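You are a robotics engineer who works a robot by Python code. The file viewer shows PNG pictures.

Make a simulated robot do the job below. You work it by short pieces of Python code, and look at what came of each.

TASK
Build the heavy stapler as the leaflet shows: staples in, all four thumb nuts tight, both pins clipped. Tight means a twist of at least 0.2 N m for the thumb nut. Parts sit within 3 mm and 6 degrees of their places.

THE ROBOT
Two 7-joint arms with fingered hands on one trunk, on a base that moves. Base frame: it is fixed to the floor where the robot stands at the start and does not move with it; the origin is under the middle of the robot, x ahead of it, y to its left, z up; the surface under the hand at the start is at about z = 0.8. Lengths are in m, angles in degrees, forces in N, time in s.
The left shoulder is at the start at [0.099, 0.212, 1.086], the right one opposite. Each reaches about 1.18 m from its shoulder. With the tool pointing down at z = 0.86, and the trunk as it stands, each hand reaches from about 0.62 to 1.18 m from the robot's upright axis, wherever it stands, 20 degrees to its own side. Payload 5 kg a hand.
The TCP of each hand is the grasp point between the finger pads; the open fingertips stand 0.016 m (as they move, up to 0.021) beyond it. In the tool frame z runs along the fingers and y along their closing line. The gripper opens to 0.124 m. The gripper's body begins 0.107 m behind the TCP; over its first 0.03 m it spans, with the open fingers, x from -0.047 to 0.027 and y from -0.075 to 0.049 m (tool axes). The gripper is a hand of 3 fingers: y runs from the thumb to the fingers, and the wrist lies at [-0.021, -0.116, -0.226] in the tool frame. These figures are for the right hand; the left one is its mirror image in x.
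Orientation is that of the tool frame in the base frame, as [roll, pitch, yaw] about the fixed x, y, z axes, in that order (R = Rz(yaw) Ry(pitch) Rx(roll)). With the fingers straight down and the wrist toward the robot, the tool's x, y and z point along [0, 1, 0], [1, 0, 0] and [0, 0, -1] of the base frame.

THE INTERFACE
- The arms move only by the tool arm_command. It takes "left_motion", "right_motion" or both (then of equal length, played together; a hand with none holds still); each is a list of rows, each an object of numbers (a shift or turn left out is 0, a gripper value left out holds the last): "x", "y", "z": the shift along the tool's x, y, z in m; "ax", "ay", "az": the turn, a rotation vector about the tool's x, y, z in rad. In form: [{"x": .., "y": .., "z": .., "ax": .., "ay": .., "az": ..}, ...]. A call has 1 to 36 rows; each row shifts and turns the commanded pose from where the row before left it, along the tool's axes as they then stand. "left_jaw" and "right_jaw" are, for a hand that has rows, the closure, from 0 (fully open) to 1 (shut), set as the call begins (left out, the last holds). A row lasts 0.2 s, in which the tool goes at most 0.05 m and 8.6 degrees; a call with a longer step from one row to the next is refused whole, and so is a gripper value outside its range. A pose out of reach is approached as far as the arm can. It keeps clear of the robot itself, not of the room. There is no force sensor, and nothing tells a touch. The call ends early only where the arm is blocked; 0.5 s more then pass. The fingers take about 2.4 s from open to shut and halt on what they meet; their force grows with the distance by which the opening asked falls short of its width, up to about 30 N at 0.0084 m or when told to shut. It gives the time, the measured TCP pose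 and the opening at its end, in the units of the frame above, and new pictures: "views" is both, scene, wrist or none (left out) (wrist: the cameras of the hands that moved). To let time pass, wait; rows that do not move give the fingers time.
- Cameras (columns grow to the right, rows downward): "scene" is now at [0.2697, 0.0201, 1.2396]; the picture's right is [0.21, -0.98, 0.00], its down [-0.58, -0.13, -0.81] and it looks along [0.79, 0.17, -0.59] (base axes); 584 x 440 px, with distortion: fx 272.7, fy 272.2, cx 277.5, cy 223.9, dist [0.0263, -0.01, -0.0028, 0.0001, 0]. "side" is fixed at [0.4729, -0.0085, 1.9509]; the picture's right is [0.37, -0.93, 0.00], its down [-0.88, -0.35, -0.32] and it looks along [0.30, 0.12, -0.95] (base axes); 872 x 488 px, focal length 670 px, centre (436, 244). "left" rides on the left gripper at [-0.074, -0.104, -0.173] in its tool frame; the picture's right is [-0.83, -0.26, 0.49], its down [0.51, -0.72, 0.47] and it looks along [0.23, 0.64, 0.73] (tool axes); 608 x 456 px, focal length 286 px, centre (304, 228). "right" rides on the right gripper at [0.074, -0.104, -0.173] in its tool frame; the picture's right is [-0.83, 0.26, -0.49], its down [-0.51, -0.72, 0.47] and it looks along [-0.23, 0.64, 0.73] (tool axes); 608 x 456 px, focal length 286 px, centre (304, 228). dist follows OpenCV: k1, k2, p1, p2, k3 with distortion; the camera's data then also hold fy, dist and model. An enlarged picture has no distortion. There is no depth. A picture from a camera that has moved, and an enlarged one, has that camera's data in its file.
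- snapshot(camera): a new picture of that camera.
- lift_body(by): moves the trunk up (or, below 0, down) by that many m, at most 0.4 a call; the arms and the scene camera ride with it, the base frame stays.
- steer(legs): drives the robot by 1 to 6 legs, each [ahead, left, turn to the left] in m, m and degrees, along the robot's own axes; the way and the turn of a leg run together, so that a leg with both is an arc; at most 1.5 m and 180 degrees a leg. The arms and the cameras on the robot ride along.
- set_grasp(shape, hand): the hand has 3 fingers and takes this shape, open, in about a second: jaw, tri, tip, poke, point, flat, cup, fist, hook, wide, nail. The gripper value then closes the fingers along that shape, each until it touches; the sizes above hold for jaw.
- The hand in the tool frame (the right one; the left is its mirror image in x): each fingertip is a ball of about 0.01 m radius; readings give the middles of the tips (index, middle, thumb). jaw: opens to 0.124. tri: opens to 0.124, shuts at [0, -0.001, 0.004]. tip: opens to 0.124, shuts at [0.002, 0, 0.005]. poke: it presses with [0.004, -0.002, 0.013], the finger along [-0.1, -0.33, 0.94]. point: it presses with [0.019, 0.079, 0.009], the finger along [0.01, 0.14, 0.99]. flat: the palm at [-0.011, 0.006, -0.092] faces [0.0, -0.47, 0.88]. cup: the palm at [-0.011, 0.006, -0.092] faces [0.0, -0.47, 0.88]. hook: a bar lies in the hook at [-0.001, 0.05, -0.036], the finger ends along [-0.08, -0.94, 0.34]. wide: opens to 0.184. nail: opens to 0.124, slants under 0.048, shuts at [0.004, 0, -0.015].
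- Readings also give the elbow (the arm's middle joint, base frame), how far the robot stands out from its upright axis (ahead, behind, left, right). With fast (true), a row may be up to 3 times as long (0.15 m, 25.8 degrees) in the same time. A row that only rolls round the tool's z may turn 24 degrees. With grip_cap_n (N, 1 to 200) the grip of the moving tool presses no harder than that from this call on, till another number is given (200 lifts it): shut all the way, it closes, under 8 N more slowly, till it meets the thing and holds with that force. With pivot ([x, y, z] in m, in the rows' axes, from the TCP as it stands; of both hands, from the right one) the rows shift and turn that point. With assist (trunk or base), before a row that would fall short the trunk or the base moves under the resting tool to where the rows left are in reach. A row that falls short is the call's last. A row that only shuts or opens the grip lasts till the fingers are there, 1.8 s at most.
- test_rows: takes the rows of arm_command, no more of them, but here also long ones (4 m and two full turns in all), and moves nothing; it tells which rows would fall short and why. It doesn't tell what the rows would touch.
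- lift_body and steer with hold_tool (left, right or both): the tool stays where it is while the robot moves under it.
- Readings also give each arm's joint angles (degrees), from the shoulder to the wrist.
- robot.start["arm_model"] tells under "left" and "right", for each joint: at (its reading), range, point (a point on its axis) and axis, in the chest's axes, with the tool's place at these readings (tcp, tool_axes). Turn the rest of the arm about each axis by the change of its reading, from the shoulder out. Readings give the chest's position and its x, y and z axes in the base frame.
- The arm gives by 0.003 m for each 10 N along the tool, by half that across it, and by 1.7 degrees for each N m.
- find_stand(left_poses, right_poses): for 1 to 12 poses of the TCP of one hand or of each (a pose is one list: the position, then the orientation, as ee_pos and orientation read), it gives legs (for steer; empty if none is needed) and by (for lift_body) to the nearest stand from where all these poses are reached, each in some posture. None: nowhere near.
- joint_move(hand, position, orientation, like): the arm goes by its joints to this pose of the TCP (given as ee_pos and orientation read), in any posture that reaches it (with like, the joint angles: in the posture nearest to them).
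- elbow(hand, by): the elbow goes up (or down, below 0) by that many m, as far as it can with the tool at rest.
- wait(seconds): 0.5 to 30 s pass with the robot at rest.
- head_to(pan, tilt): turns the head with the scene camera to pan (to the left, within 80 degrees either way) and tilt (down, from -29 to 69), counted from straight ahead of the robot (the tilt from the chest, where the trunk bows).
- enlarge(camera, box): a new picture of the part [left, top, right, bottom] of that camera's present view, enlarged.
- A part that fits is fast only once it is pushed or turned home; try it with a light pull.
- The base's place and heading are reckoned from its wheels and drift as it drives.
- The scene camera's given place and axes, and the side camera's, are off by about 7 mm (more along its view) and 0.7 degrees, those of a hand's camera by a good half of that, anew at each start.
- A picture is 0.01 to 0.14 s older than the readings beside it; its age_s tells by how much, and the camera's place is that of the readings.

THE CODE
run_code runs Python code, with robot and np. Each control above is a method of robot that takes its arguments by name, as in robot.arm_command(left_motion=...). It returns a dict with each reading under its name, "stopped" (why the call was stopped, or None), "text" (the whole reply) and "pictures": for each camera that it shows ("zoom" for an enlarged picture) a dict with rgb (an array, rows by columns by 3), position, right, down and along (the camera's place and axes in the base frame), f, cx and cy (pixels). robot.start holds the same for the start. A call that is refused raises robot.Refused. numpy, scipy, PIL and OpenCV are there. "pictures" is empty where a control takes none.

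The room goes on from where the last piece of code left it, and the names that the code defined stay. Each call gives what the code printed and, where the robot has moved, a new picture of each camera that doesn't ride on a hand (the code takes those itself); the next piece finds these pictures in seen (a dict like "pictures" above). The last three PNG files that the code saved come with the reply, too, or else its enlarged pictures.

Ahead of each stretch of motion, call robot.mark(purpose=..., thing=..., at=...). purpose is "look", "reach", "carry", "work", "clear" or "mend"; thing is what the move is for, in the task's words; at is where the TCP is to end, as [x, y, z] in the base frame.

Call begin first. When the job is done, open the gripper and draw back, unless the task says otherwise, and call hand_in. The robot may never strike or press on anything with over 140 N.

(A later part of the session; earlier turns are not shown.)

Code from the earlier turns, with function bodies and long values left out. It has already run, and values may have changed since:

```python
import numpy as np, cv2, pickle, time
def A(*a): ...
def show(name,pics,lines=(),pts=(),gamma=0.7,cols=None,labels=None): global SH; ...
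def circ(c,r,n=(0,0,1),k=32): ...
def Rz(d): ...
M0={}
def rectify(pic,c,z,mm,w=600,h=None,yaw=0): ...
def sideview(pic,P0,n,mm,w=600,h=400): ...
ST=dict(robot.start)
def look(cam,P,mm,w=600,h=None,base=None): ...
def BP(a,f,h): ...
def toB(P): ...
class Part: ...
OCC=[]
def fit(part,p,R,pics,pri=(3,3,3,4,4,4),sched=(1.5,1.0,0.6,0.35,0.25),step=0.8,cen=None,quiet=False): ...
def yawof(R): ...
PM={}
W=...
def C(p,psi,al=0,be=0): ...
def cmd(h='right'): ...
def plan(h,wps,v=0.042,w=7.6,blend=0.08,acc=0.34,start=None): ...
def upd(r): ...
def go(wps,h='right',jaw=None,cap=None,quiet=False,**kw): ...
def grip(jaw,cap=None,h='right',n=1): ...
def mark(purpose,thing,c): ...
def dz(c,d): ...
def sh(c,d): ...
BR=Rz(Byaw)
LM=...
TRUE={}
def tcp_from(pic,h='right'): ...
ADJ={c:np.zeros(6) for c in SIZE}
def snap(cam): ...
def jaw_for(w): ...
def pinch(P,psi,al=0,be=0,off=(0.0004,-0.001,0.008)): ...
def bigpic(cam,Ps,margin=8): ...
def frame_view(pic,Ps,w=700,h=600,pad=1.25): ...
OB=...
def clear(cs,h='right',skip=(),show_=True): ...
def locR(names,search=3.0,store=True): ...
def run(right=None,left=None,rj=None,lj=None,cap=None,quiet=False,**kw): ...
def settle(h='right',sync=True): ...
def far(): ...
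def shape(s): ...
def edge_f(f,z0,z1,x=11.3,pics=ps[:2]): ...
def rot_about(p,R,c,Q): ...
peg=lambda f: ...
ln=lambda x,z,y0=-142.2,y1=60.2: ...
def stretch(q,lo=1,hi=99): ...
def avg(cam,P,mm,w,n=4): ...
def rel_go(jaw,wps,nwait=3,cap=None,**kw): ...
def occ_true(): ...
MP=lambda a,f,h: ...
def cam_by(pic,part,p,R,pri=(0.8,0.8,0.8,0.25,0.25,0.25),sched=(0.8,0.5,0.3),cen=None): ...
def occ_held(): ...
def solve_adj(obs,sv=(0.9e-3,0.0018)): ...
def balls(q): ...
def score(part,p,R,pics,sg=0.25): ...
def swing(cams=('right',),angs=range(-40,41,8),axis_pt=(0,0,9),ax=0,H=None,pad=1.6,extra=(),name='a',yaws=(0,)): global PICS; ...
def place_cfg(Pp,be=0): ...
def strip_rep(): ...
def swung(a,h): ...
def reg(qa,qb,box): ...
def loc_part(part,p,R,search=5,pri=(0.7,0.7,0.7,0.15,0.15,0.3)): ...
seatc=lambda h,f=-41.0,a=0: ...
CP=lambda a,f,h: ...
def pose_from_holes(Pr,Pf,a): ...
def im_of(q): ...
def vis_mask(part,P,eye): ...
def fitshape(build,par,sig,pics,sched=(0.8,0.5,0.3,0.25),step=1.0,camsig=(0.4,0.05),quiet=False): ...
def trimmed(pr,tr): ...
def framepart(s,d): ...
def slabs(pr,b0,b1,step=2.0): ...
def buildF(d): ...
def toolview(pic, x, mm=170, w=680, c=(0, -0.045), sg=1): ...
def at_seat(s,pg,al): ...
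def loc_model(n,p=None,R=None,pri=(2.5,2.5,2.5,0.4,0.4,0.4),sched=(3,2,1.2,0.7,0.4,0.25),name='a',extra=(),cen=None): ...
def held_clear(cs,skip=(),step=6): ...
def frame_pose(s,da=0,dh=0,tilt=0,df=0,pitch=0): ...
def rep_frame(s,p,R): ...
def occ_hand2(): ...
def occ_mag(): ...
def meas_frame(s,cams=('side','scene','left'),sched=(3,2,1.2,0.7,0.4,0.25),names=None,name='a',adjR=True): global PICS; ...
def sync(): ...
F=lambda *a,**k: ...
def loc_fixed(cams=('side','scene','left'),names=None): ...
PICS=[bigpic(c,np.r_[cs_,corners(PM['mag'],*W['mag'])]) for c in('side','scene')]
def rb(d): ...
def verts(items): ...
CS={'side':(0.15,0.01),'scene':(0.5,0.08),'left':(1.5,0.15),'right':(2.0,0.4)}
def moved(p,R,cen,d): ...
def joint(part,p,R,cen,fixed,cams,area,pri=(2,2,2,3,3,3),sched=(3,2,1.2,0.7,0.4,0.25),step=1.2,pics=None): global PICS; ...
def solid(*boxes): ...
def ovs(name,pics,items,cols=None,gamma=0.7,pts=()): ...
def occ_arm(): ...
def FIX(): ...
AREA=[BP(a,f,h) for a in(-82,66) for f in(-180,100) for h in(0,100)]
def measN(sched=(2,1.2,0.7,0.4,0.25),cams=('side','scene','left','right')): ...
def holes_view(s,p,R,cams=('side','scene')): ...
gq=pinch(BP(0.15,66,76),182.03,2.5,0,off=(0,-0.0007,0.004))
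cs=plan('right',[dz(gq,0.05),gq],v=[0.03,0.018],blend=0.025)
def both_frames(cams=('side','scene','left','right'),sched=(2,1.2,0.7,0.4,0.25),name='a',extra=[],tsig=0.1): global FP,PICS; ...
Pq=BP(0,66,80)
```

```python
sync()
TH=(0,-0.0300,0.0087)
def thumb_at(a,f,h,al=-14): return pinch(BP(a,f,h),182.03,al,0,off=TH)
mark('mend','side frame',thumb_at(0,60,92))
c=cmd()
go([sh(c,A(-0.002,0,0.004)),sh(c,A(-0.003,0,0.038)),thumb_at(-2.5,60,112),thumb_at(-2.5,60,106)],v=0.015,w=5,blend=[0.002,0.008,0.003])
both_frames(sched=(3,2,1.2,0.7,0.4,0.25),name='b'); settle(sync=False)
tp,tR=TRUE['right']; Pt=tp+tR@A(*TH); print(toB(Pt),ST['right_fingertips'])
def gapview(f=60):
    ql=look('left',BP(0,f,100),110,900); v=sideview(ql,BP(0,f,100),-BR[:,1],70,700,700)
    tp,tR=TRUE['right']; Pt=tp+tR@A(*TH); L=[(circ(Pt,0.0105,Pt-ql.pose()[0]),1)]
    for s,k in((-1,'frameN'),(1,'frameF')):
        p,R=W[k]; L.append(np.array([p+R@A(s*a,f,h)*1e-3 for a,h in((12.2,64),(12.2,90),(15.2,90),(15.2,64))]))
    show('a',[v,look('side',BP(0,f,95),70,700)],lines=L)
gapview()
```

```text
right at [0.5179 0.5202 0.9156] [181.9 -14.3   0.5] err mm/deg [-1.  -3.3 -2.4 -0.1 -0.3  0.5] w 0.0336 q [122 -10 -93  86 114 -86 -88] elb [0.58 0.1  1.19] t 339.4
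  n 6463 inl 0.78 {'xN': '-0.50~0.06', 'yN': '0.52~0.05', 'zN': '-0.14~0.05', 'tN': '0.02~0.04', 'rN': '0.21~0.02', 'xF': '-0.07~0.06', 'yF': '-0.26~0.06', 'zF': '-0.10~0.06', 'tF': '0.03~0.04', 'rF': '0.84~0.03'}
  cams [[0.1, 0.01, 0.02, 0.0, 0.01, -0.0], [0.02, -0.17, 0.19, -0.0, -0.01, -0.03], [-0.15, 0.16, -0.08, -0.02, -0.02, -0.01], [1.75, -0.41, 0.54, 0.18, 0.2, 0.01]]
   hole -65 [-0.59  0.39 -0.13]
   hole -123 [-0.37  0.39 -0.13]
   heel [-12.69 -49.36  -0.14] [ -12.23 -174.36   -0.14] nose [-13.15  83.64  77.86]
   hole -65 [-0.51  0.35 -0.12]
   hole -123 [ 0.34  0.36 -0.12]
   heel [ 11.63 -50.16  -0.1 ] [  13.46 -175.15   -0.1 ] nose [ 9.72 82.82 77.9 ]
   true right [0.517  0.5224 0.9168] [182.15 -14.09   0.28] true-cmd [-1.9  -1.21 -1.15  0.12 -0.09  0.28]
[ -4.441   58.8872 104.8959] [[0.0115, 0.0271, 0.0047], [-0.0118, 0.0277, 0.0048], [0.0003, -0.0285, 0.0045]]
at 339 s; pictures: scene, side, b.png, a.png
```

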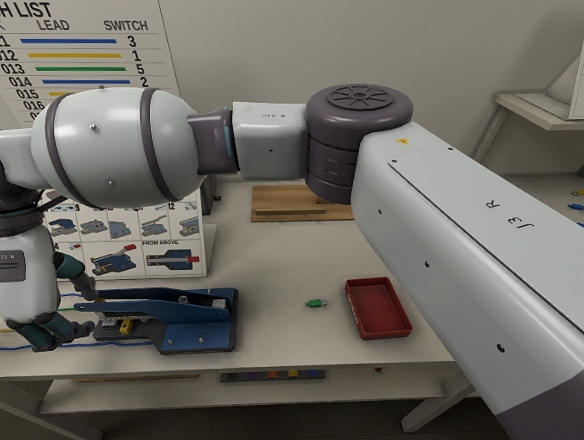

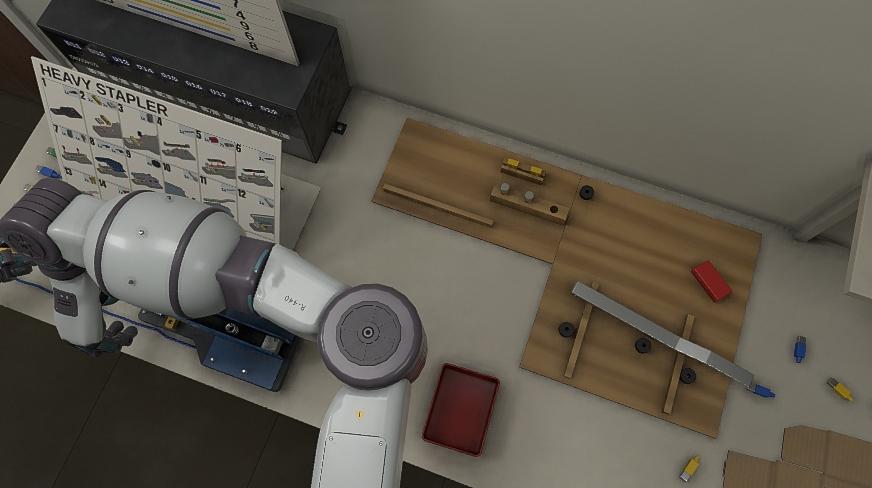

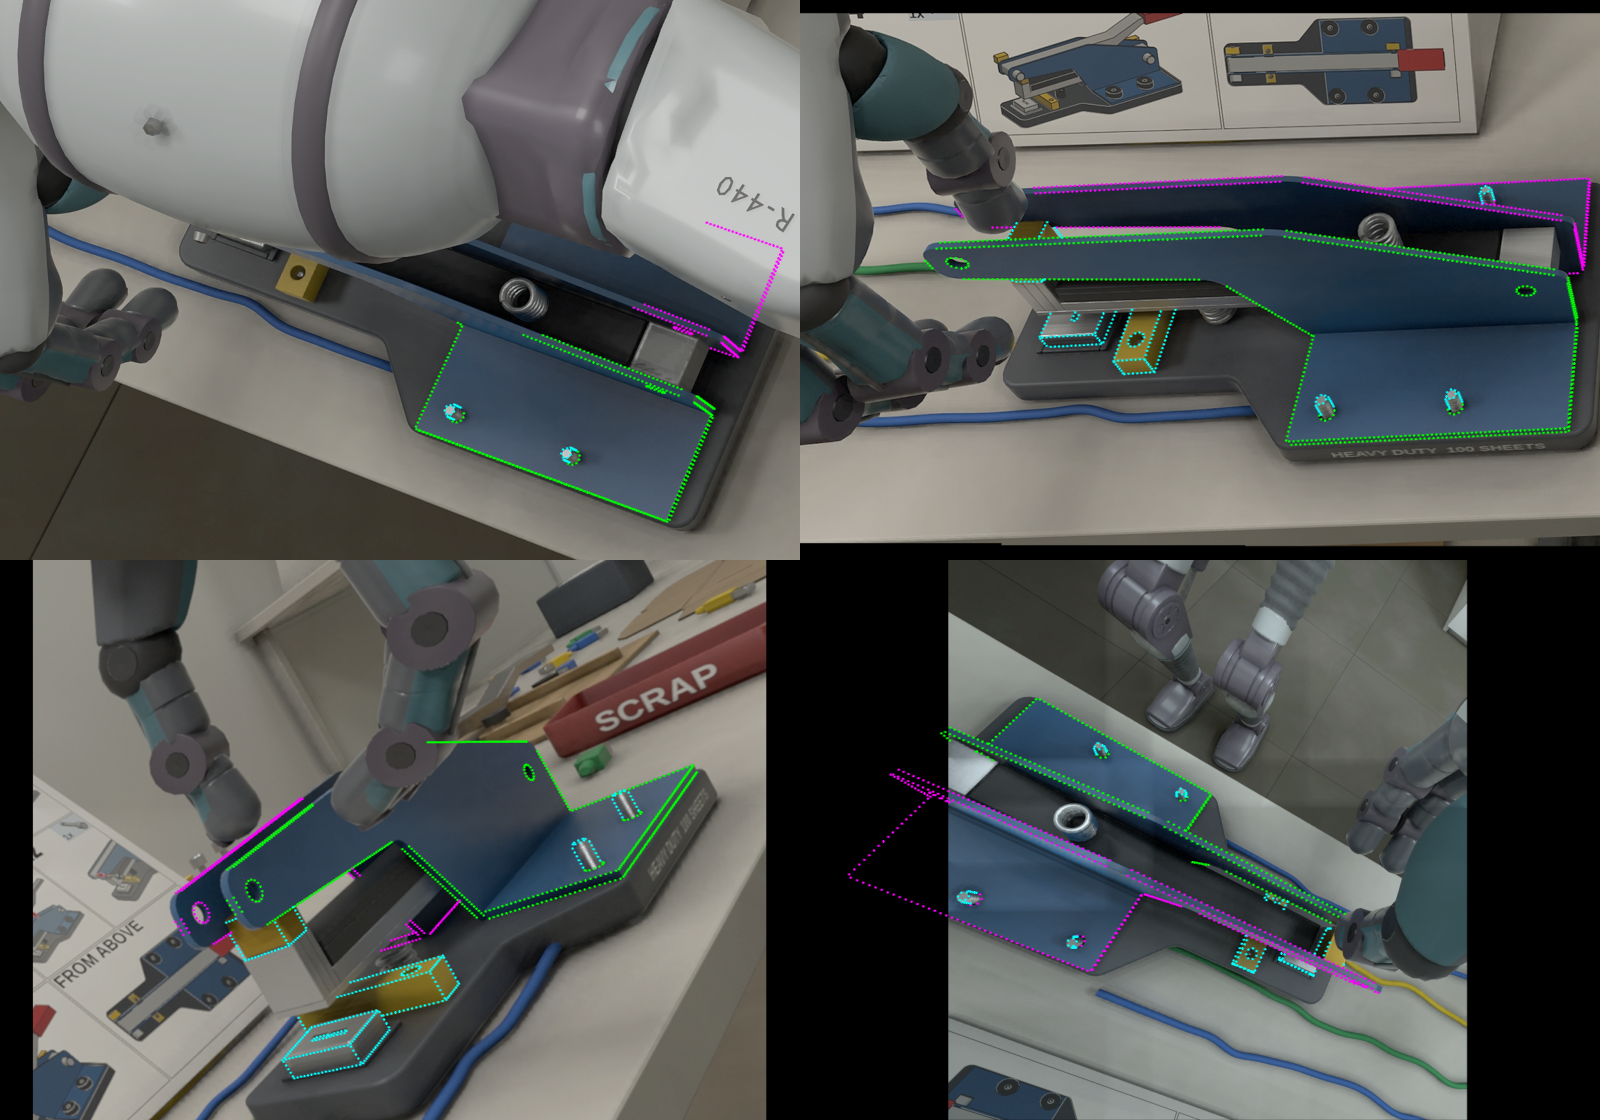

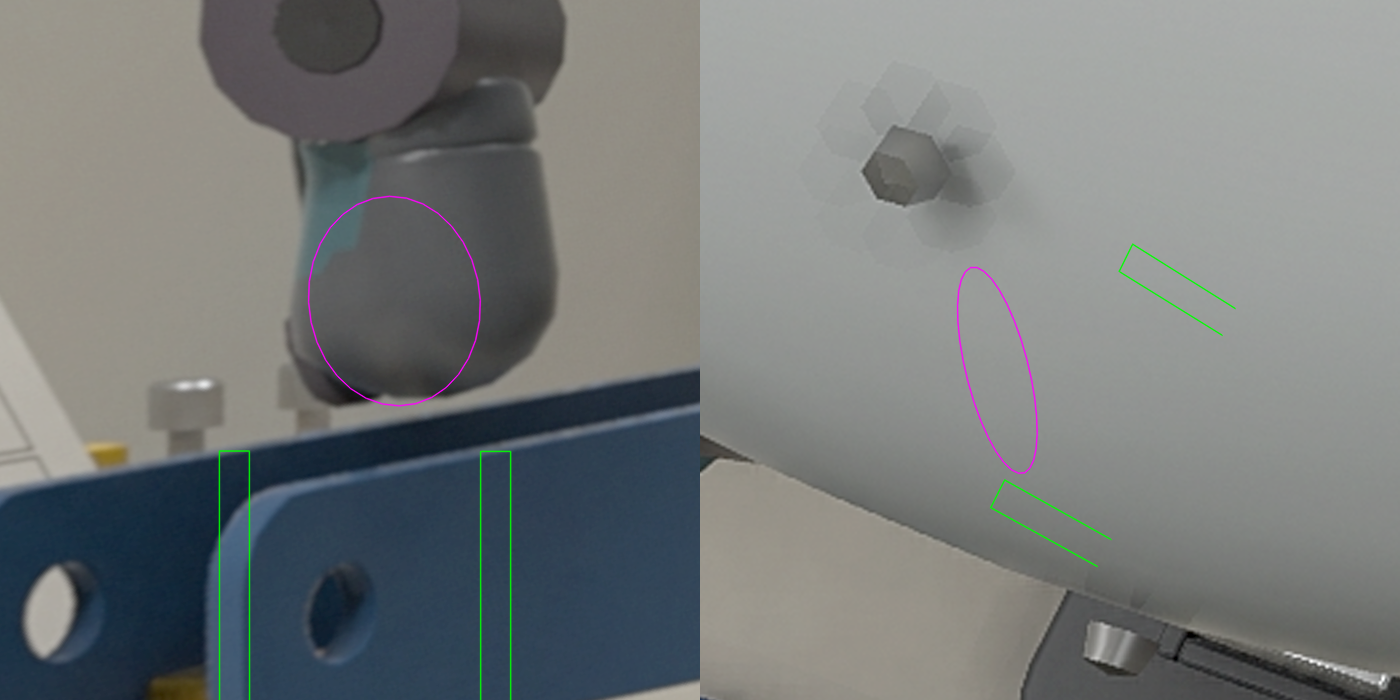

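```python
sync(); TH=(0,-0.0280,0.0087)
go([thumb_at(-1.5,59,103.5),thumb_at(-1.5,59,92.5),thumb_at(0.6,59,92.5)],v=[0.005,0.006,0.0012],w=1,blend=[0.002,0.0005])
both_frames(sched=(3,2,1.2,0.7,0.4,0.25),name='b',cams=('scene','left','right')); settle(sync=False)
tp,tR=TRUE['right']; Pt=tp+tR@A(*TH); print(toB(Pt),ST['right_fingertips']); gapview()
import os; os.remove('b.png')
```

```text
right at [0.5243 0.5221 0.9037] [182.  -14.3   0.5] err mm/deg [ 0.4 -0.6 -1.2 -0.  -0.3  0.5] w 0.0336 q [121 -10 -93  85 113 -86 -89] elb [0.58 0.11 1.18] t 340.6
  n 5321 inl 0.79 {'xN': '-0.51~0.07', 'yN': '0.51~0.06', 'zN': '-0.11~0.05', 'tN': '-0.04~0.05', 'rN': '0.20~0.03', 'xF': '-0.14~0.08', 'yF': '-0.28~0.06', 'zF': '-0.09~0.06', 'tF': '0.03~0.04', 'rF': '0.84~0.03'}
  cams [[0.13, 0.08, 0.1, 0.0, -0.02, 0.01], [0.13, -0.07, -0.05, 0.0, 0.01, -0.0], [1.4, 0.11, 0.11, 0.09, 0.26, -0.03]]
   hole -65 [-0.59  0.38 -0.13]
   hole -123 [-0.39  0.38 -0.13]
   heel [-12.7  -49.37  -0.11] [ -12.26 -174.37   -0.1 ] nose [-13.22  83.63  77.89]
   hole -65 [-0.58  0.34 -0.11]
   hole -123 [ 0.27  0.35 -0.11]
   heel [ 11.55 -50.18  -0.09] [  13.39 -175.16   -0.09] nose [ 9.63 82.81 77.91]
   true right [0.5237 0.5232 0.9055] [182.16 -14.12   0.21] true-cmd [-0.24  0.47  0.51  0.13 -0.12  0.21]
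[ 0.377  59.5082 93.0707] [[0.0115, 0.0271, 0.0047], [-0.0118, 0.0277, 0.0048], [0.0003, -0.0285, 0.0045]]
at 341 s; pictures: scene, side, a.png
```

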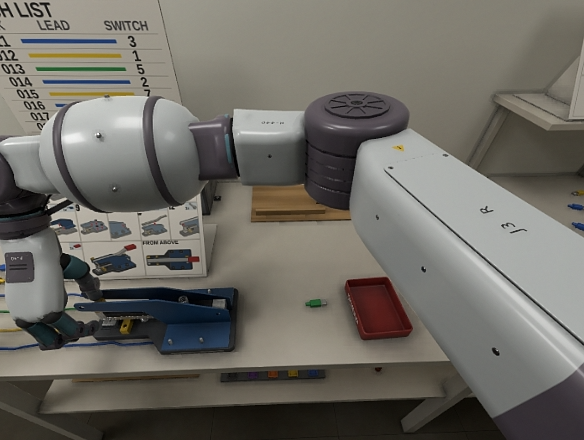

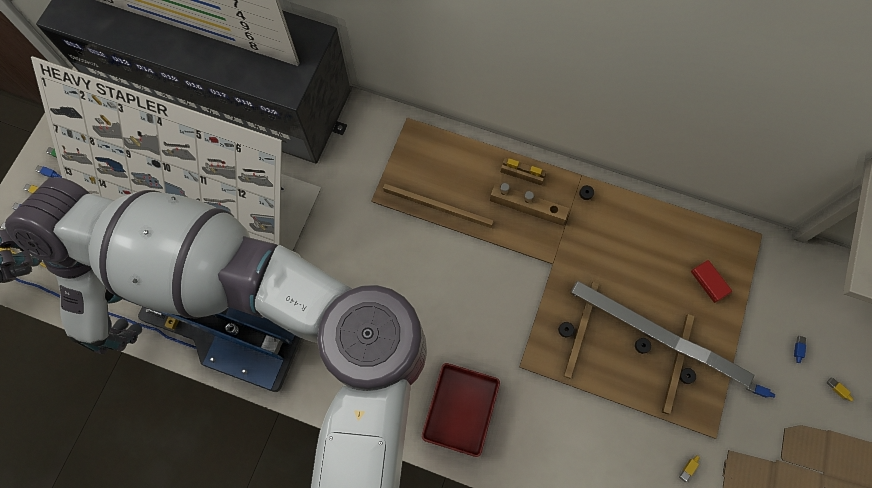

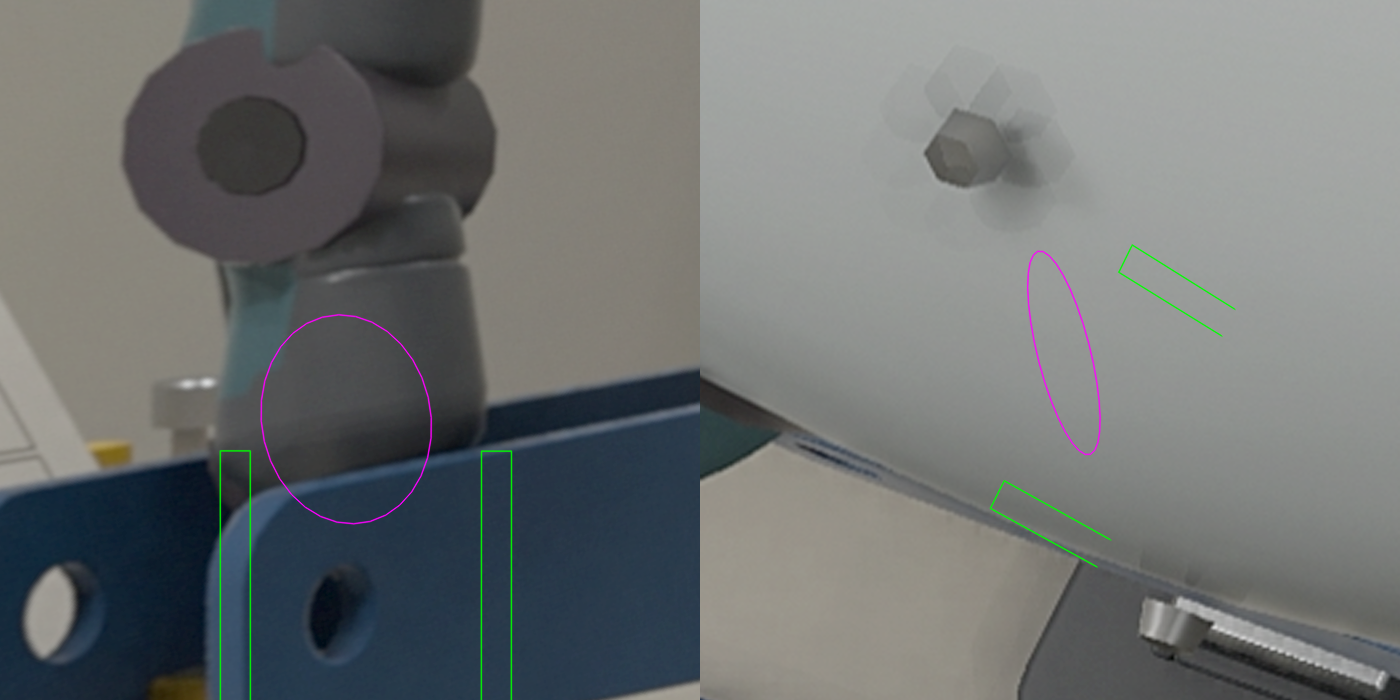

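```python
sync()
go([thumb_at(-0.3,59,90.5),thumb_at(-0.3,59,87.5)],v=0.0015,w=1,blend=[0.0005])
def chkF():
    both_frames(sched=(2,1.2,0.7,0.4,0.25),name='b',cams=('scene','left','right')); settle(sync=False)
    tp,tR=TRUE['right']; Pt=tp+tR@A(*TH); print(toB(Pt),ST['right_fingertips']); gapview(); os.remove('b.png')
chkF()
```

```text
right at [0.5243 0.5206 0.8988] [181.5 -14.4  -0. ] err mm/deg [ 1.2 -2.1 -1.1 -0.5 -0.4 -0. ] w 0.0336 q [120 -10 -93  85 113 -85 -88] elb [0.58 0.1  1.18] t 341.6
  n 5144 inl 0.79 {'xN': '-0.50~0.07', 'yN': '0.53~0.06', 'zN': '-0.11~0.05', 'tN': '-0.03~0.05', 'rN': '0.21~0.03', 'xF': '-0.11~0.08', 'yF': '-0.29~0.06', 'zF': '-0.07~0.06', 'tF': '0.02~0.04', 'rF': '0.79~0.03'}
  cams [[0.1, 0.03, 0.1, -0.0, -0.0, 0.0], [-0.03, 0.06, -0.05, 0.01, 0.0, -0.01], [1.78, -1.18, 0.51, 0.01, 0.27, -0.02]]
   hole -65 [-0.59  0.39 -0.13]
   hole -123 [-0.38  0.39 -0.13]
   heel [-12.69 -49.36  -0.11] [ -12.24 -174.35   -0.11] nose [-13.21  83.64  77.89]
   hole -65 [-0.53  0.29 -0.09]
   hole -123 [ 0.28  0.3  -0.09]
   heel [ 11.62 -50.19  -0.07] [  13.35 -175.17   -0.07] nose [ 9.8  82.8  77.93]
   true right [0.5234 0.5223 0.9001] [181.51 -14.1   -0.33] true-cmd [ 0.35 -0.38  0.1  -0.52 -0.1  -0.33]
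[ 0.0365 58.3941 87.6491] [[0.0115, 0.0271, 0.0047], [-0.0118, 0.0277, 0.0048], [0.0003, -0.0285, 0.0045]]
at 342 s; pictures: scene, side, a.png
```

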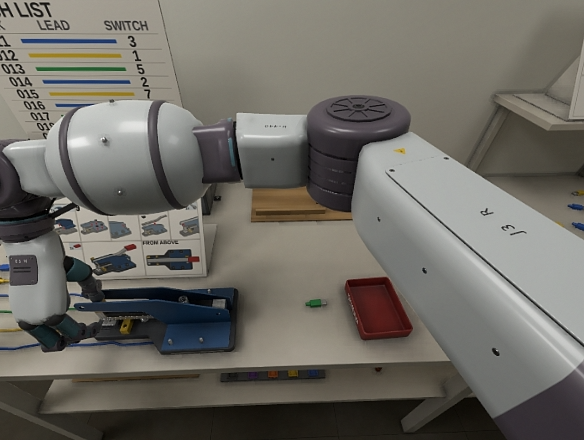

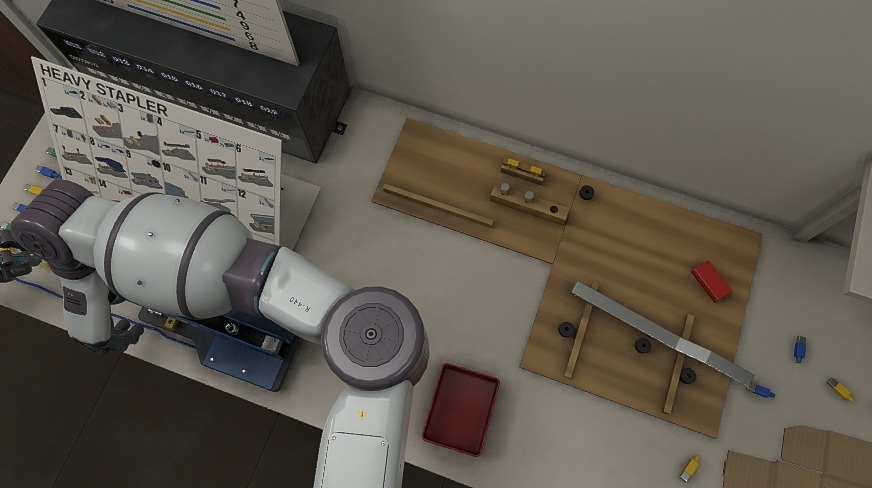

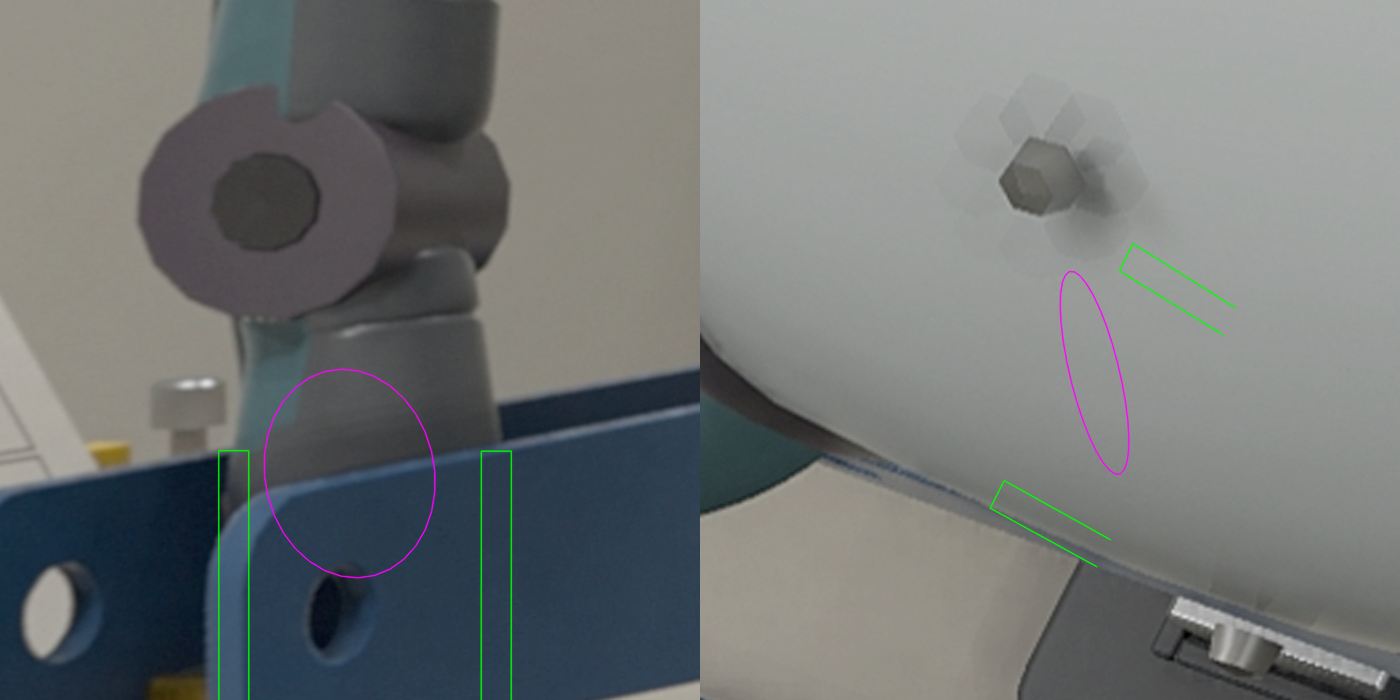

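```python
sync()
go([sh(cmd(),BR@A(0.0021,0,0))],v=0.0008)
chkF()
```

```text
right at [0.5254 0.5209 0.8988] [181.5 -14.4  -0. ] err mm/deg [-0.1 -1.5 -1.2 -0.  -0.3  0.3] w 0.0335 q [120 -10 -93  85 113 -86 -88] elb [0.58 0.1  1.18] t 342.5
  n 5281 inl 0.78 {'xN': '-0.50~0.07', 'yN': '0.51~0.06', 'zN': '-0.11~0.05', 'tN': '-0.04~0.05', 'rN': '0.21~0.03', 'xF': '-0.10~0.08', 'yF': '-0.11~0.07', 'zF': '-0.10~0.06', 'tF': '0.03~0.04', 'rF': '0.44~0.03'}
  cams [[0.12, 0.05, 0.01, 0.0, -0.01, 0.0], [0.08, 0.01, 0.02, -0.01, -0.01, 0.01], [0.4, 0.41, -0.1, 0.16, 0.21, -0.02]]
   hole -65 [-0.58  0.38 -0.14]
   hole -123 [-0.37  0.38 -0.13]
   heel [-12.69 -49.37  -0.11] [ -12.24 -174.37   -0.11] nose [-13.22  83.63  77.89]
   hole -65 [-0.33  0.22 -0.12]
   hole -123 [ 0.11  0.22 -0.12]
   heel [ 11.9  -50.01  -0.1 ] [  12.87 -175.     -0.1 ] nose [10.92 82.99 77.91]
   true right [0.5247 0.5226 0.8999] [181.55 -14.13  -0.27] true-cmd [-0.82  0.16 -0.2   0.04 -0.03  0.07]
[ 1.319  58.5908 87.4607] [[0.0115, 0.0271, 0.0047], [-0.0118, 0.0277, 0.0048], [-0.0004, -0.0265, 0.0037]]
at 343 s; pictures: scene, side, a.png
```

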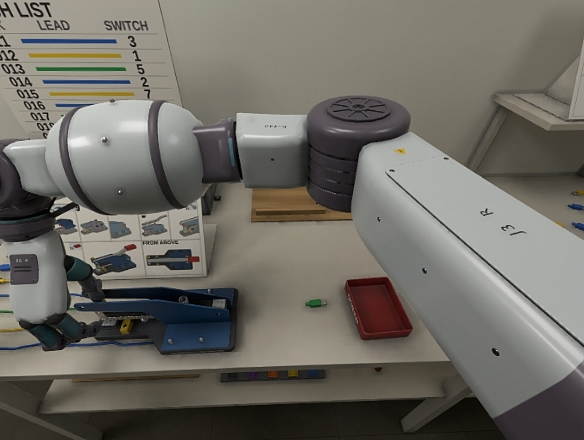

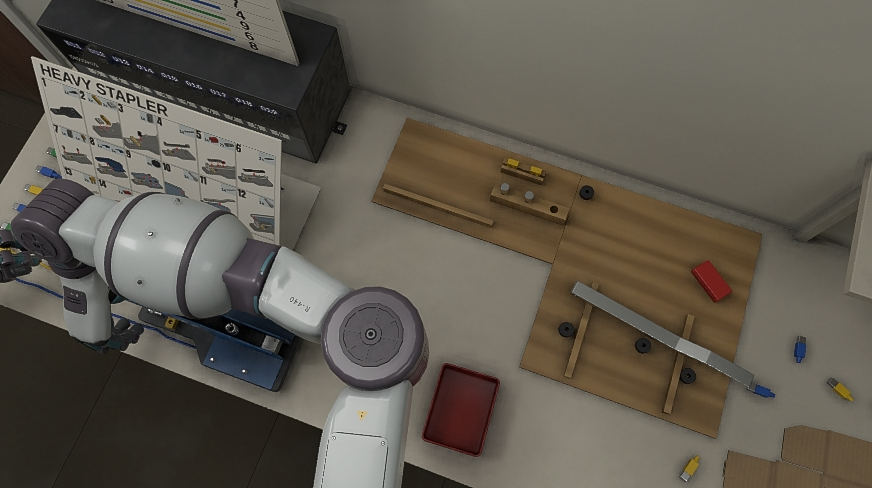

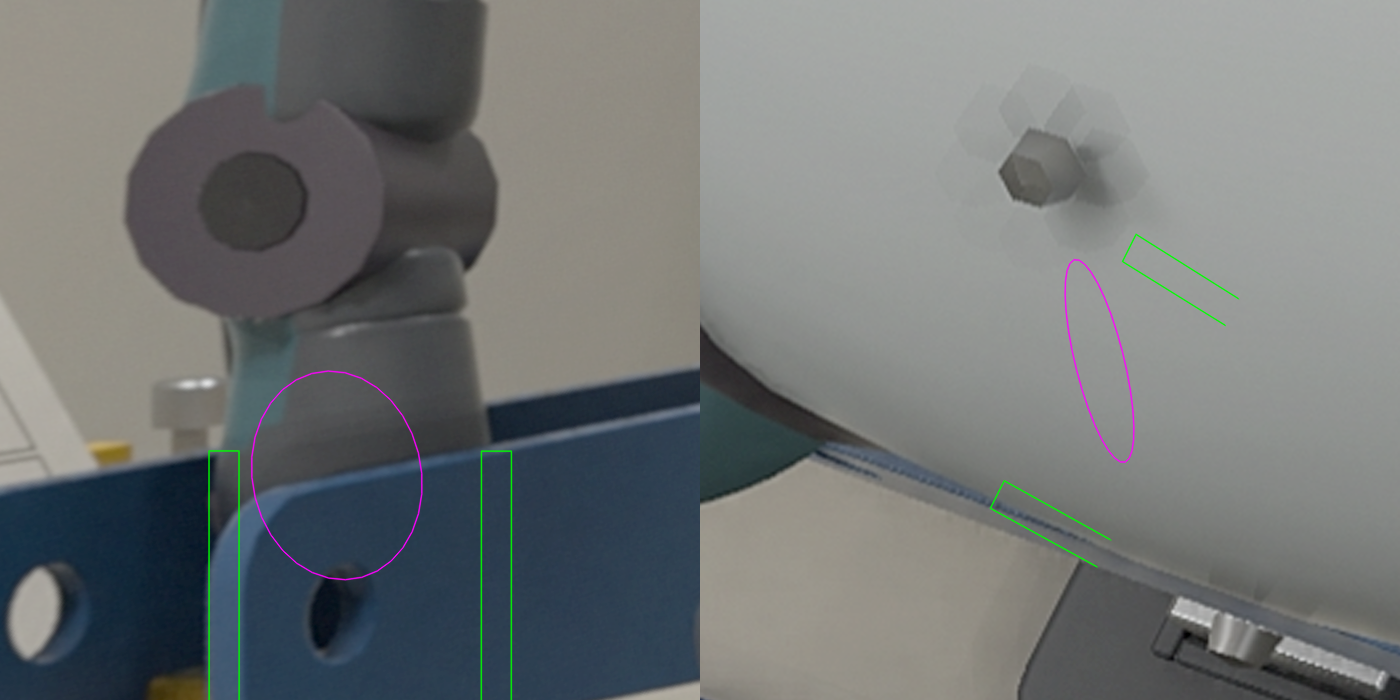

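```python
sync(); c=sh(cmd(),BR@A(0.0012,0,0))
run(right=plan('right',[c],v=0.0008)+[c])
up=sh(c,BR@A(-0.002,0,0.05)); mark('clear','side frame',up)
go([sh(c,BR@A(-0.0012,0,0.004)),up],v=[0.004,0.025],blend=0.002)
both_frames(sched=(2,1.2,0.7,0.4,0.25),cams=('scene','left','right')); settle()
```

```text
right at [0.5271 0.5205 0.8985] [181.5 -14.4  -0. ] err mm/deg [ 1.2 -2.1 -1.4 -0.1 -0.2  0.2] w 0.0336 q [120 -10 -93  85 113 -86 -89] elb [0.58 0.1  1.18] t 343.2
right at [0.5244 0.5226 0.9493] [181.6 -14.4  -0. ] err mm/deg [ 0.5  0.1 -0.5  0.  -0.2  0.2] w 0.0336 q [123 -10 -90  85 115 -88 -87] elb [0.58 0.1  1.2 ] t 344.6
  n 6027 inl 0.78 {'xN': '-0.48~0.07', 'yN': '0.45~0.06', 'zN': '-0.11~0.05', 'tN': '-0.01~0.05', 'rN': '0.19~0.03', 'xF': '-0.00~0.07', 'yF': '0.05~0.06', 'zF': '-0.13~0.05', 'tF': '0.01~0.04', 'rF': '-0.09~0.03'}
  cams [[0.12, -0.04, -0.05, 0.0, 0.0, 0.02], [-0.01, 0.15, 0.03, 0.03, -0.0, -0.0], [1.0, -0.19, 0.25, 0.02, 0.13, -0.08]]
   hole -65 [-0.56  0.33 -0.12]
   hole -123 [-0.37  0.33 -0.12]
   heel [-12.66 -49.44  -0.12] [ -12.25 -174.44   -0.11] nose [-13.1   83.56  77.88]
   hole -65 [ 0.04 -0.01 -0.13]
   hole -123 [-0.05 -0.01 -0.13]
   heel [ 12.42 -49.85  -0.13] [  12.22 -174.85   -0.13] nose [12.63 83.15 77.87]
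   true right [0.5237 0.5233 0.9507] [181.52 -14.13  -0.31] true-cmd [-0.22  0.79  0.86 -0.03  0.01 -0.04]
at 345 s; pictures: scene, side, a.png
```

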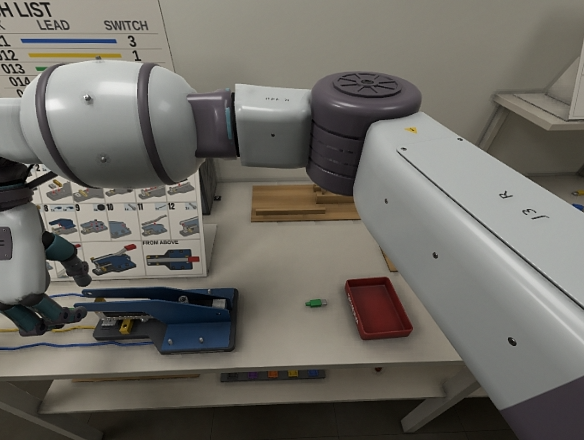

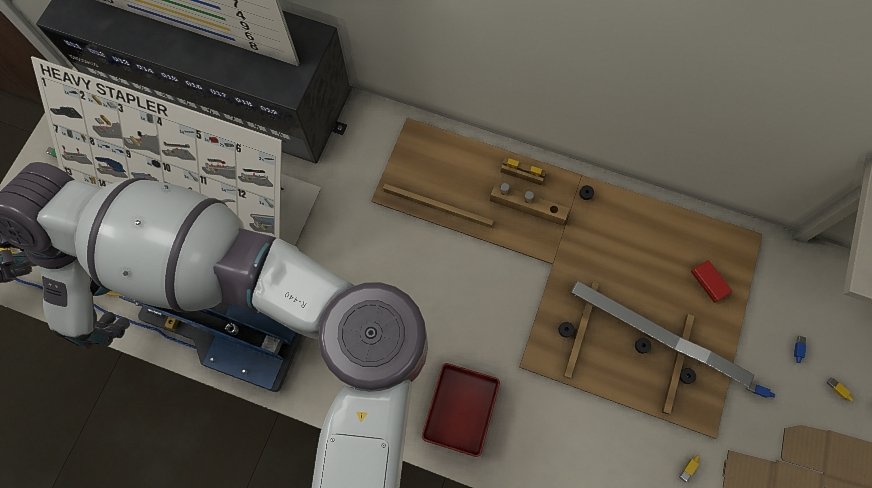

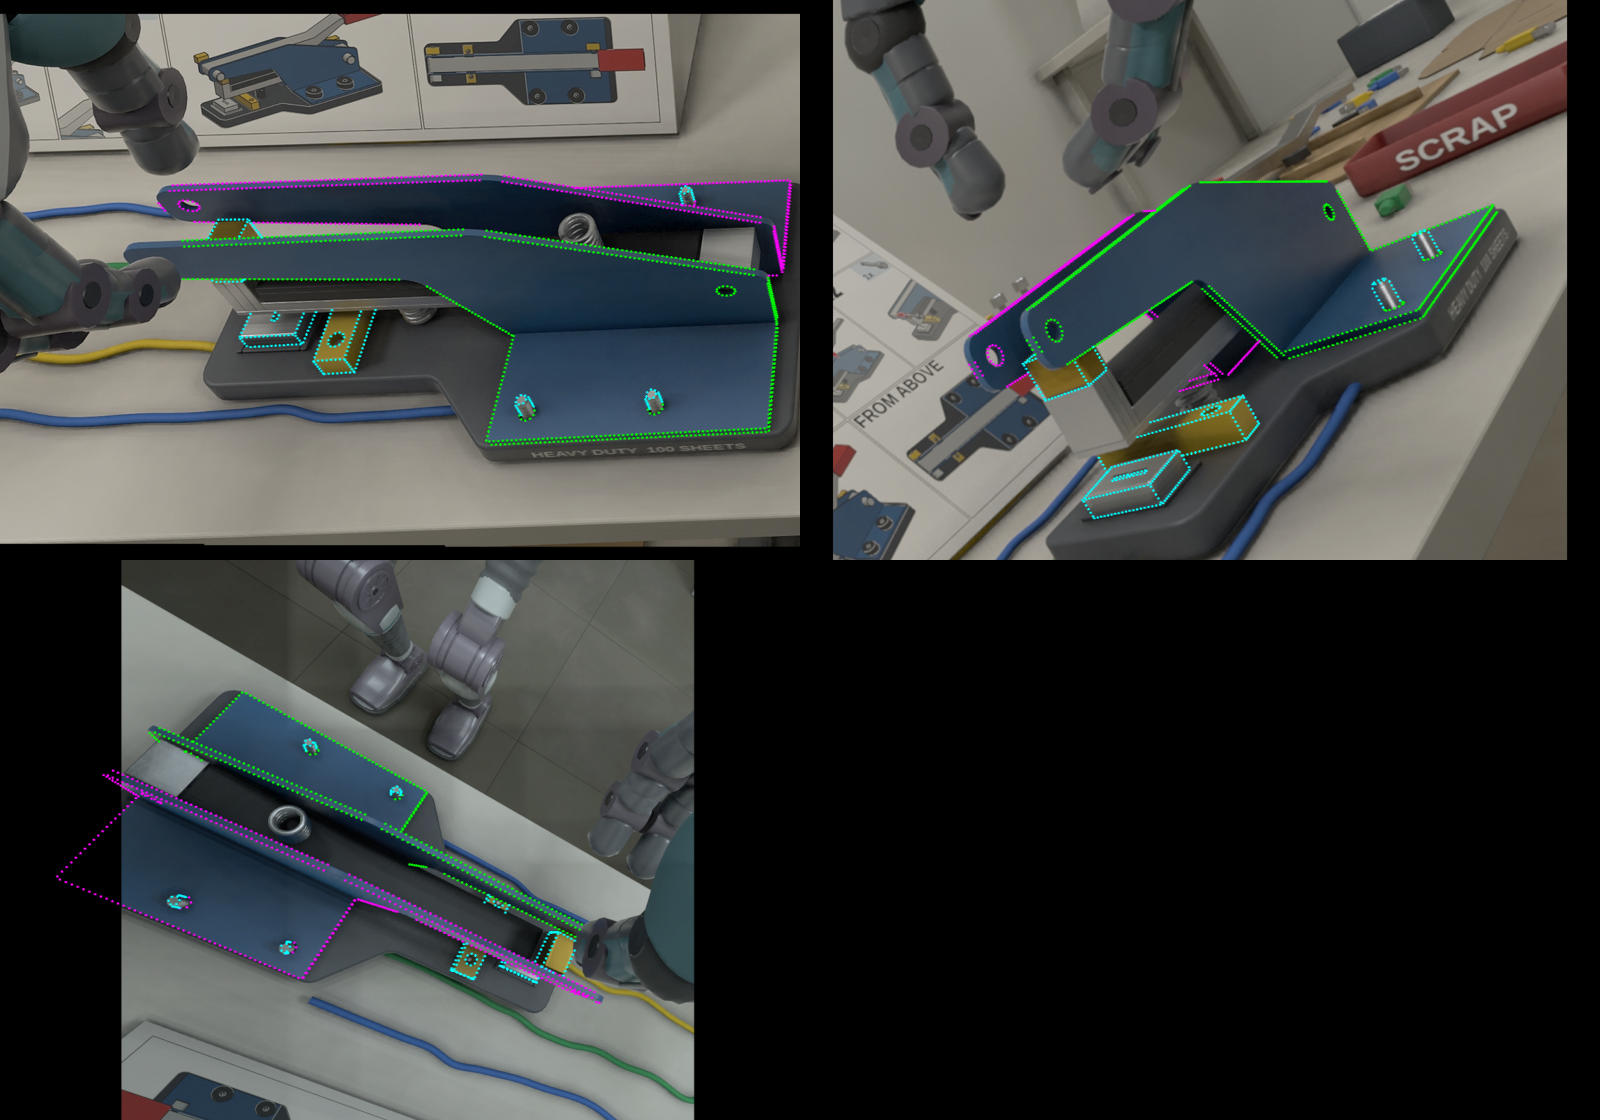

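```python
print([(np.round(l.min(0),1).tolist(),np.round(l.max(0),1).tolist(),len(l)) for l in PM['nut'].L],PM['nut'].C)
for n in 'ABCD': print(n,LM['nut'+n][1])
ADJ['side']=np.zeros(6)
BS=bigpic('side',[A(x,y,0.81) for x in(0.70,1.08) for y in(-0.5,0.1)])
show('a',[rectify(BS,(0.87,-0.24),0.8148,520,1400,1150)])
vs=[M0[k].around(LM['nut'+n][1]+A(0,0,0.007),44,400) for n in 'AB' for k in M0]
show('b',vs,cols=4,gamma=0.5)
```

```text
[([-12.8, -12.8, 15.0], [12.8, 12.8, 15.0], 33), ([-3.5, -3.5, 15.0], [3.5, 3.5, 15.0], 33)] [(array([0., 0., 0.]), 12.8, 5, 15, array([0., 0., 1.]))]
A [ 1.0293 -0.0937  0.7997]
B [ 0.7728 -0.1378  0.7995]
C [ 0.7945 -0.2681  0.7999]
D [ 0.773  -0.3524  0.7995]
at 345 s; pictures: a.png, b.png
```

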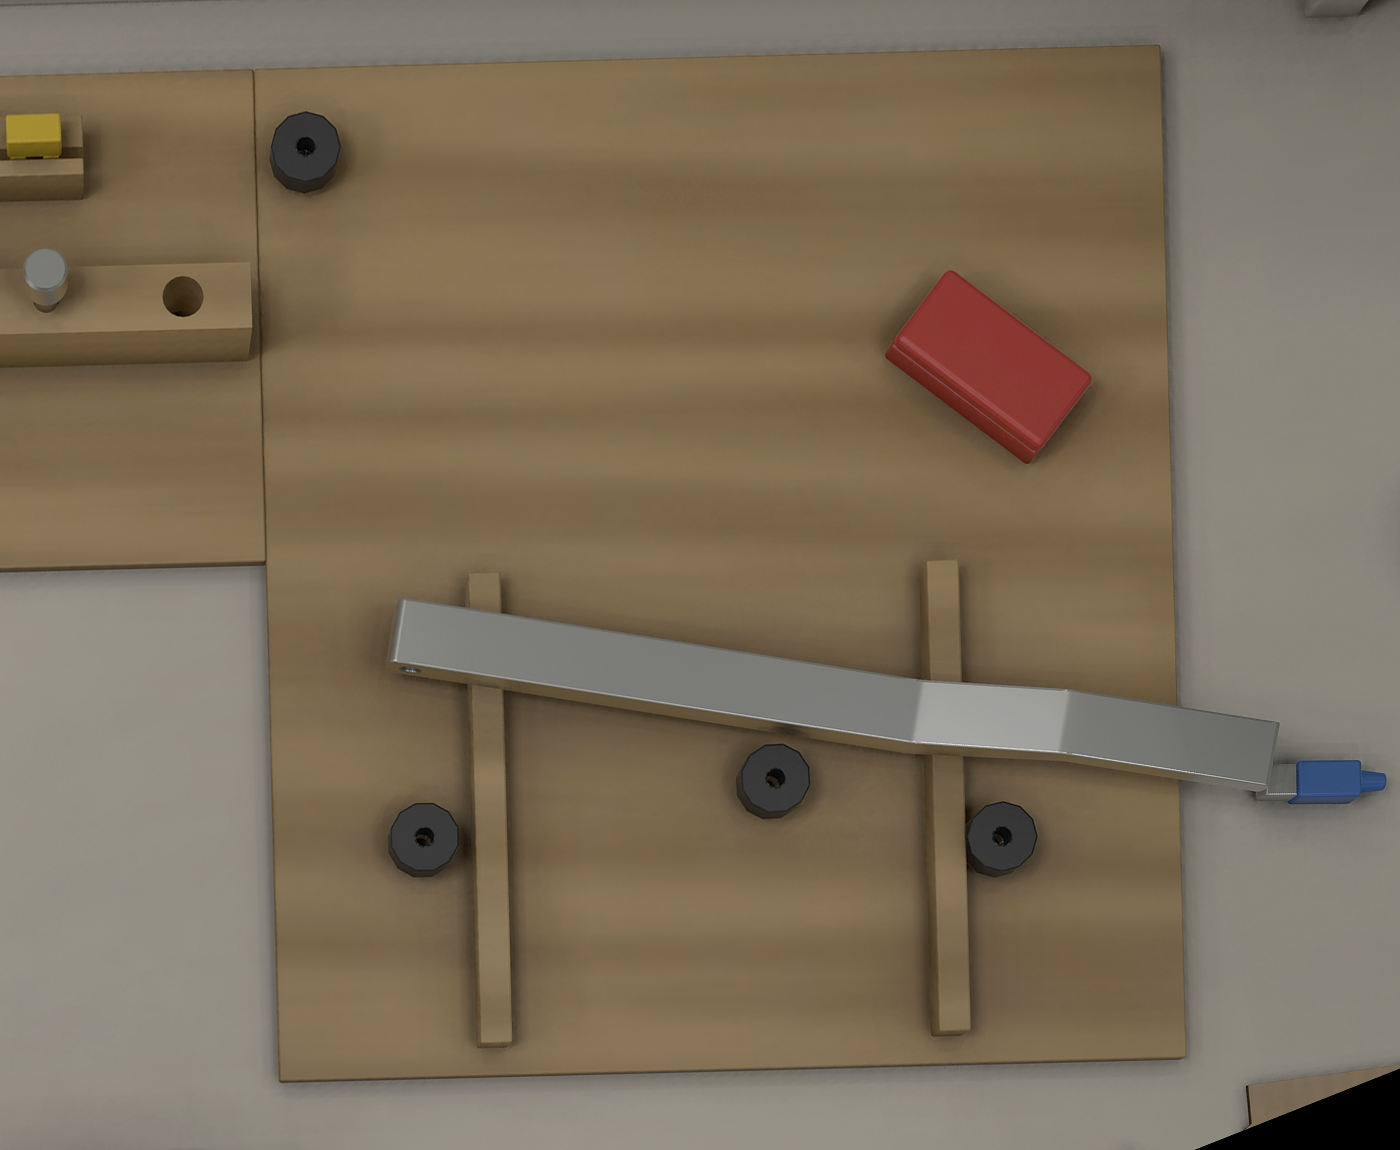

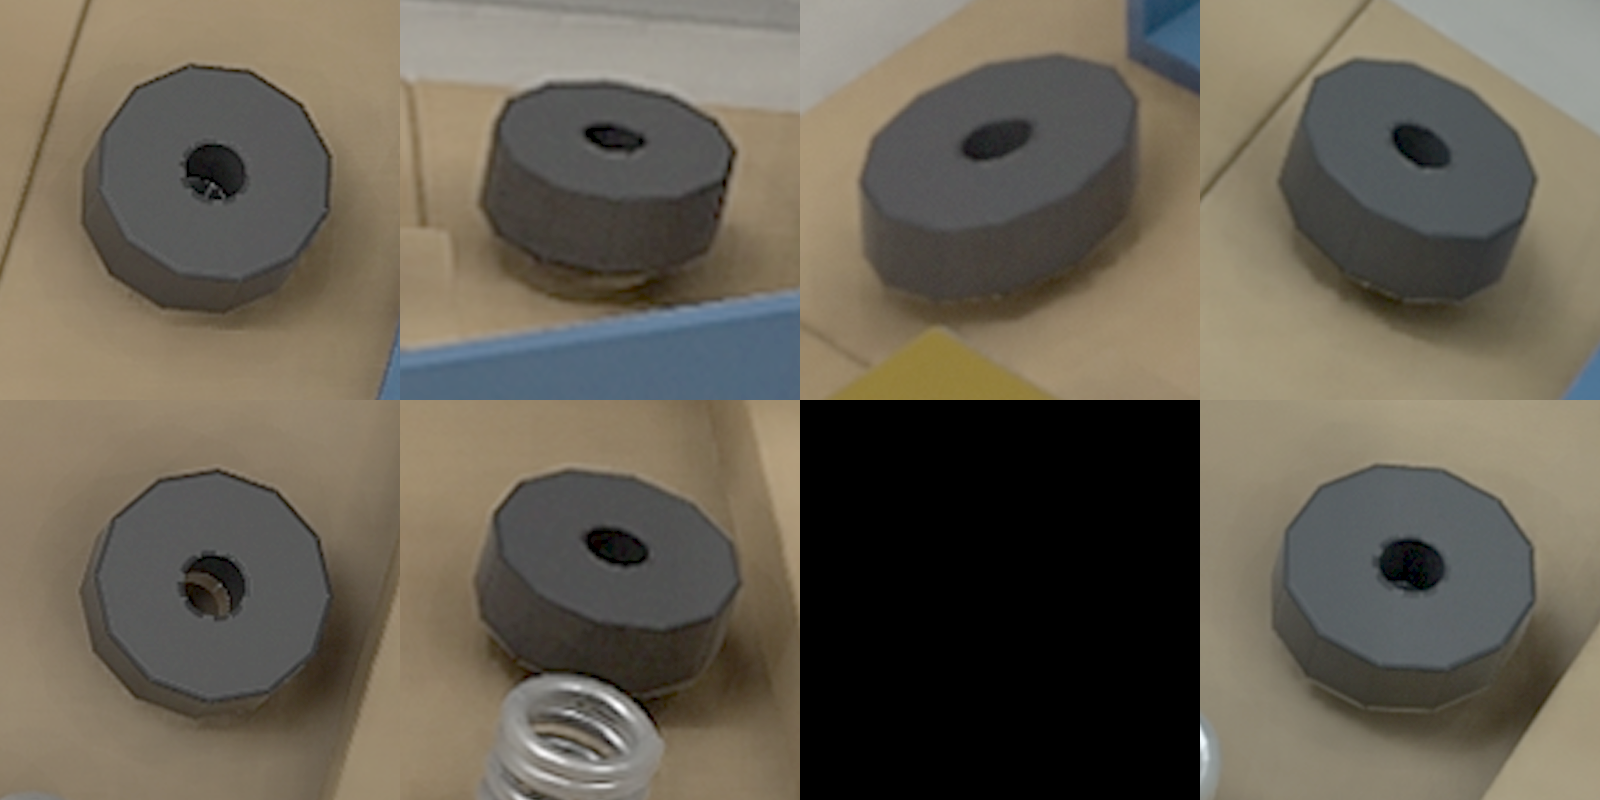

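```python
def nutpart(R=13.0,h0=5.0,h1=15.0,rh=3.3,rb=8.0):
    t=np.radians(np.arange(0,361,30)); ring=lambda z: np.c_[R*np.cos(t),R*np.sin(t),np.full(13,z)]
    return Part([ring(h1),ring(h0),circ(A(0,0,h1),rh)],[],[(A(0,0,0),R*0.975,h0,h1,A(0,0,1))])
PM['nut12']=nutpart(); OCC.clear()
def nut_fit(p,pics,pri=(2,2,0.05,0.01,0.01,8),R0=np.eye(3),sched=(1.2,0.7,0.4,0.25),quiet=False):
    best=None
    for y in (0,10,20):
        p2,R2=fit(PM['nut12'],p,R0@Rz(y),pics,pri=pri,sched=sched,cen=(0,0,10),quiet=True,step=0.5); s=score(PM['nut12'],p2,R2,pics)
        if best is None or s>best[0]: best=(s,p2,R2)
    if not quiet: print('   nut',np.round(best[1],4),'yaw %.1f'%(yawof(best[2])%30),'score',np.round(best[0],3))
    return best[1:]
for n in 'ABCD':
    p=LM['nut'+n][1].copy(); p[2]=0.7998
    W['nut'+n]=nut_fit(p,[BS]); LM['nut'+n]=(PM['nut12'],*W['nut'+n]); PM['nut'+n]=PM['nut12']
OB['lever']=(A(0.826,-0.29,0.845),Rz(-9.3),A(0.012,0.165,0.02)); OB['riserF']=(A(0.785,-0.163,0.8143),Rz(1.7),A(0.088,0.006,0.0145)); OB['riserR']=(A(0.79,-0.331,0.8143),Rz(1.7),A(0.088,0.006,0.0145))
OB['frameNseat']=(BP(-13.7,-40,45),BR,A(0.003,0.136,0.045))
pB=W['nutB'][0]
gB=pinch(pB+A(0,0,0.0115),2,0,-25,off=(0.001,-0.001,0.009))
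far(); hovB=sh(gB,A(0,0.008,0.045))
cs=plan('right',[C((0.55,0.36,0.965),150,-5,-5),C((0.755,-0.07,0.94),15,0,-22),hovB],blend=[0.12,0.05]); clear(cs); print(len(cs))
mark('reach','thumb nut',gB)
shape('tip')
run(right=cs,rj=jaw_for(0.038)); print(ST['right_fingertips'])
locR(['nutB','nutC','pin1','pin2','nutA'],search=5); settle(sync=False)
tp,tR=TRUE['right']
show('a',[look(c,tp+tR@A(0,0,-0.02),200,700,600) for c in('left','scene','right','side')],cols=2)
```

```text
nut [ 1.0293 -0.0936  0.7998] yaw 0.6 score 0.858
   nut [ 0.7728 -0.1378  0.7998] yaw 16.5 score 0.735
   nut [ 0.7947 -0.2683  0.7998] yaw 17.7 score 0.785
   nut [ 0.773  -0.3525  0.7998] yaw 29.3 score 0.759
   clear {'magazine': (0.052, 'tip', 0), 'frameFseat': (0.04, 'tip', 8), 'lever': (0.03, 'hand6', 27), 'riserF': (0.027, 'tip', 27), 'frameNseat': (0.03, 'tip', 0)} q [118  59 -99 116  39 -79  56] ikerr 0.0
28
tip [[0.0023, 0.0683, 0.0043], [-0.0135, -0.0045, -0.0558], [0.0006, -0.0715, 0.003]] 0.1152
right at [ 0.7737 -0.127   0.8646] [  2.2   0.2 -24.8] err mm/deg [-0.1 -0.2 -0.3  0.2  0.2  0.2] w 0.0396 q [117  59 -98 116  39 -79  56] elb [ 0.39 -0.4   1.16] t 351.7
[[0.0008, 0.0295, 0.0055], [-0.0125, -0.0042, -0.0564], [-0.0005, -0.03, 0.0042]]
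   right  nutB(1.11,0.53|0.34) pin2(1.37,0.66|0.35) nutA(1.25,0.38|0.45)
   adj right [-1.03 -0.79 -0.22] [-0.05 -0.02 -0.04] res {'nutB': 0.04, 'pin2': 0.11, 'nutA': 0.13}
   true right [ 0.7732 -0.1262  0.8644] [  2.21   0.17 -24.88] true-cmd [-0.5   0.64 -0.49  0.21  0.17  0.12]
at 352 s; pictures: scene, side, a.png
```

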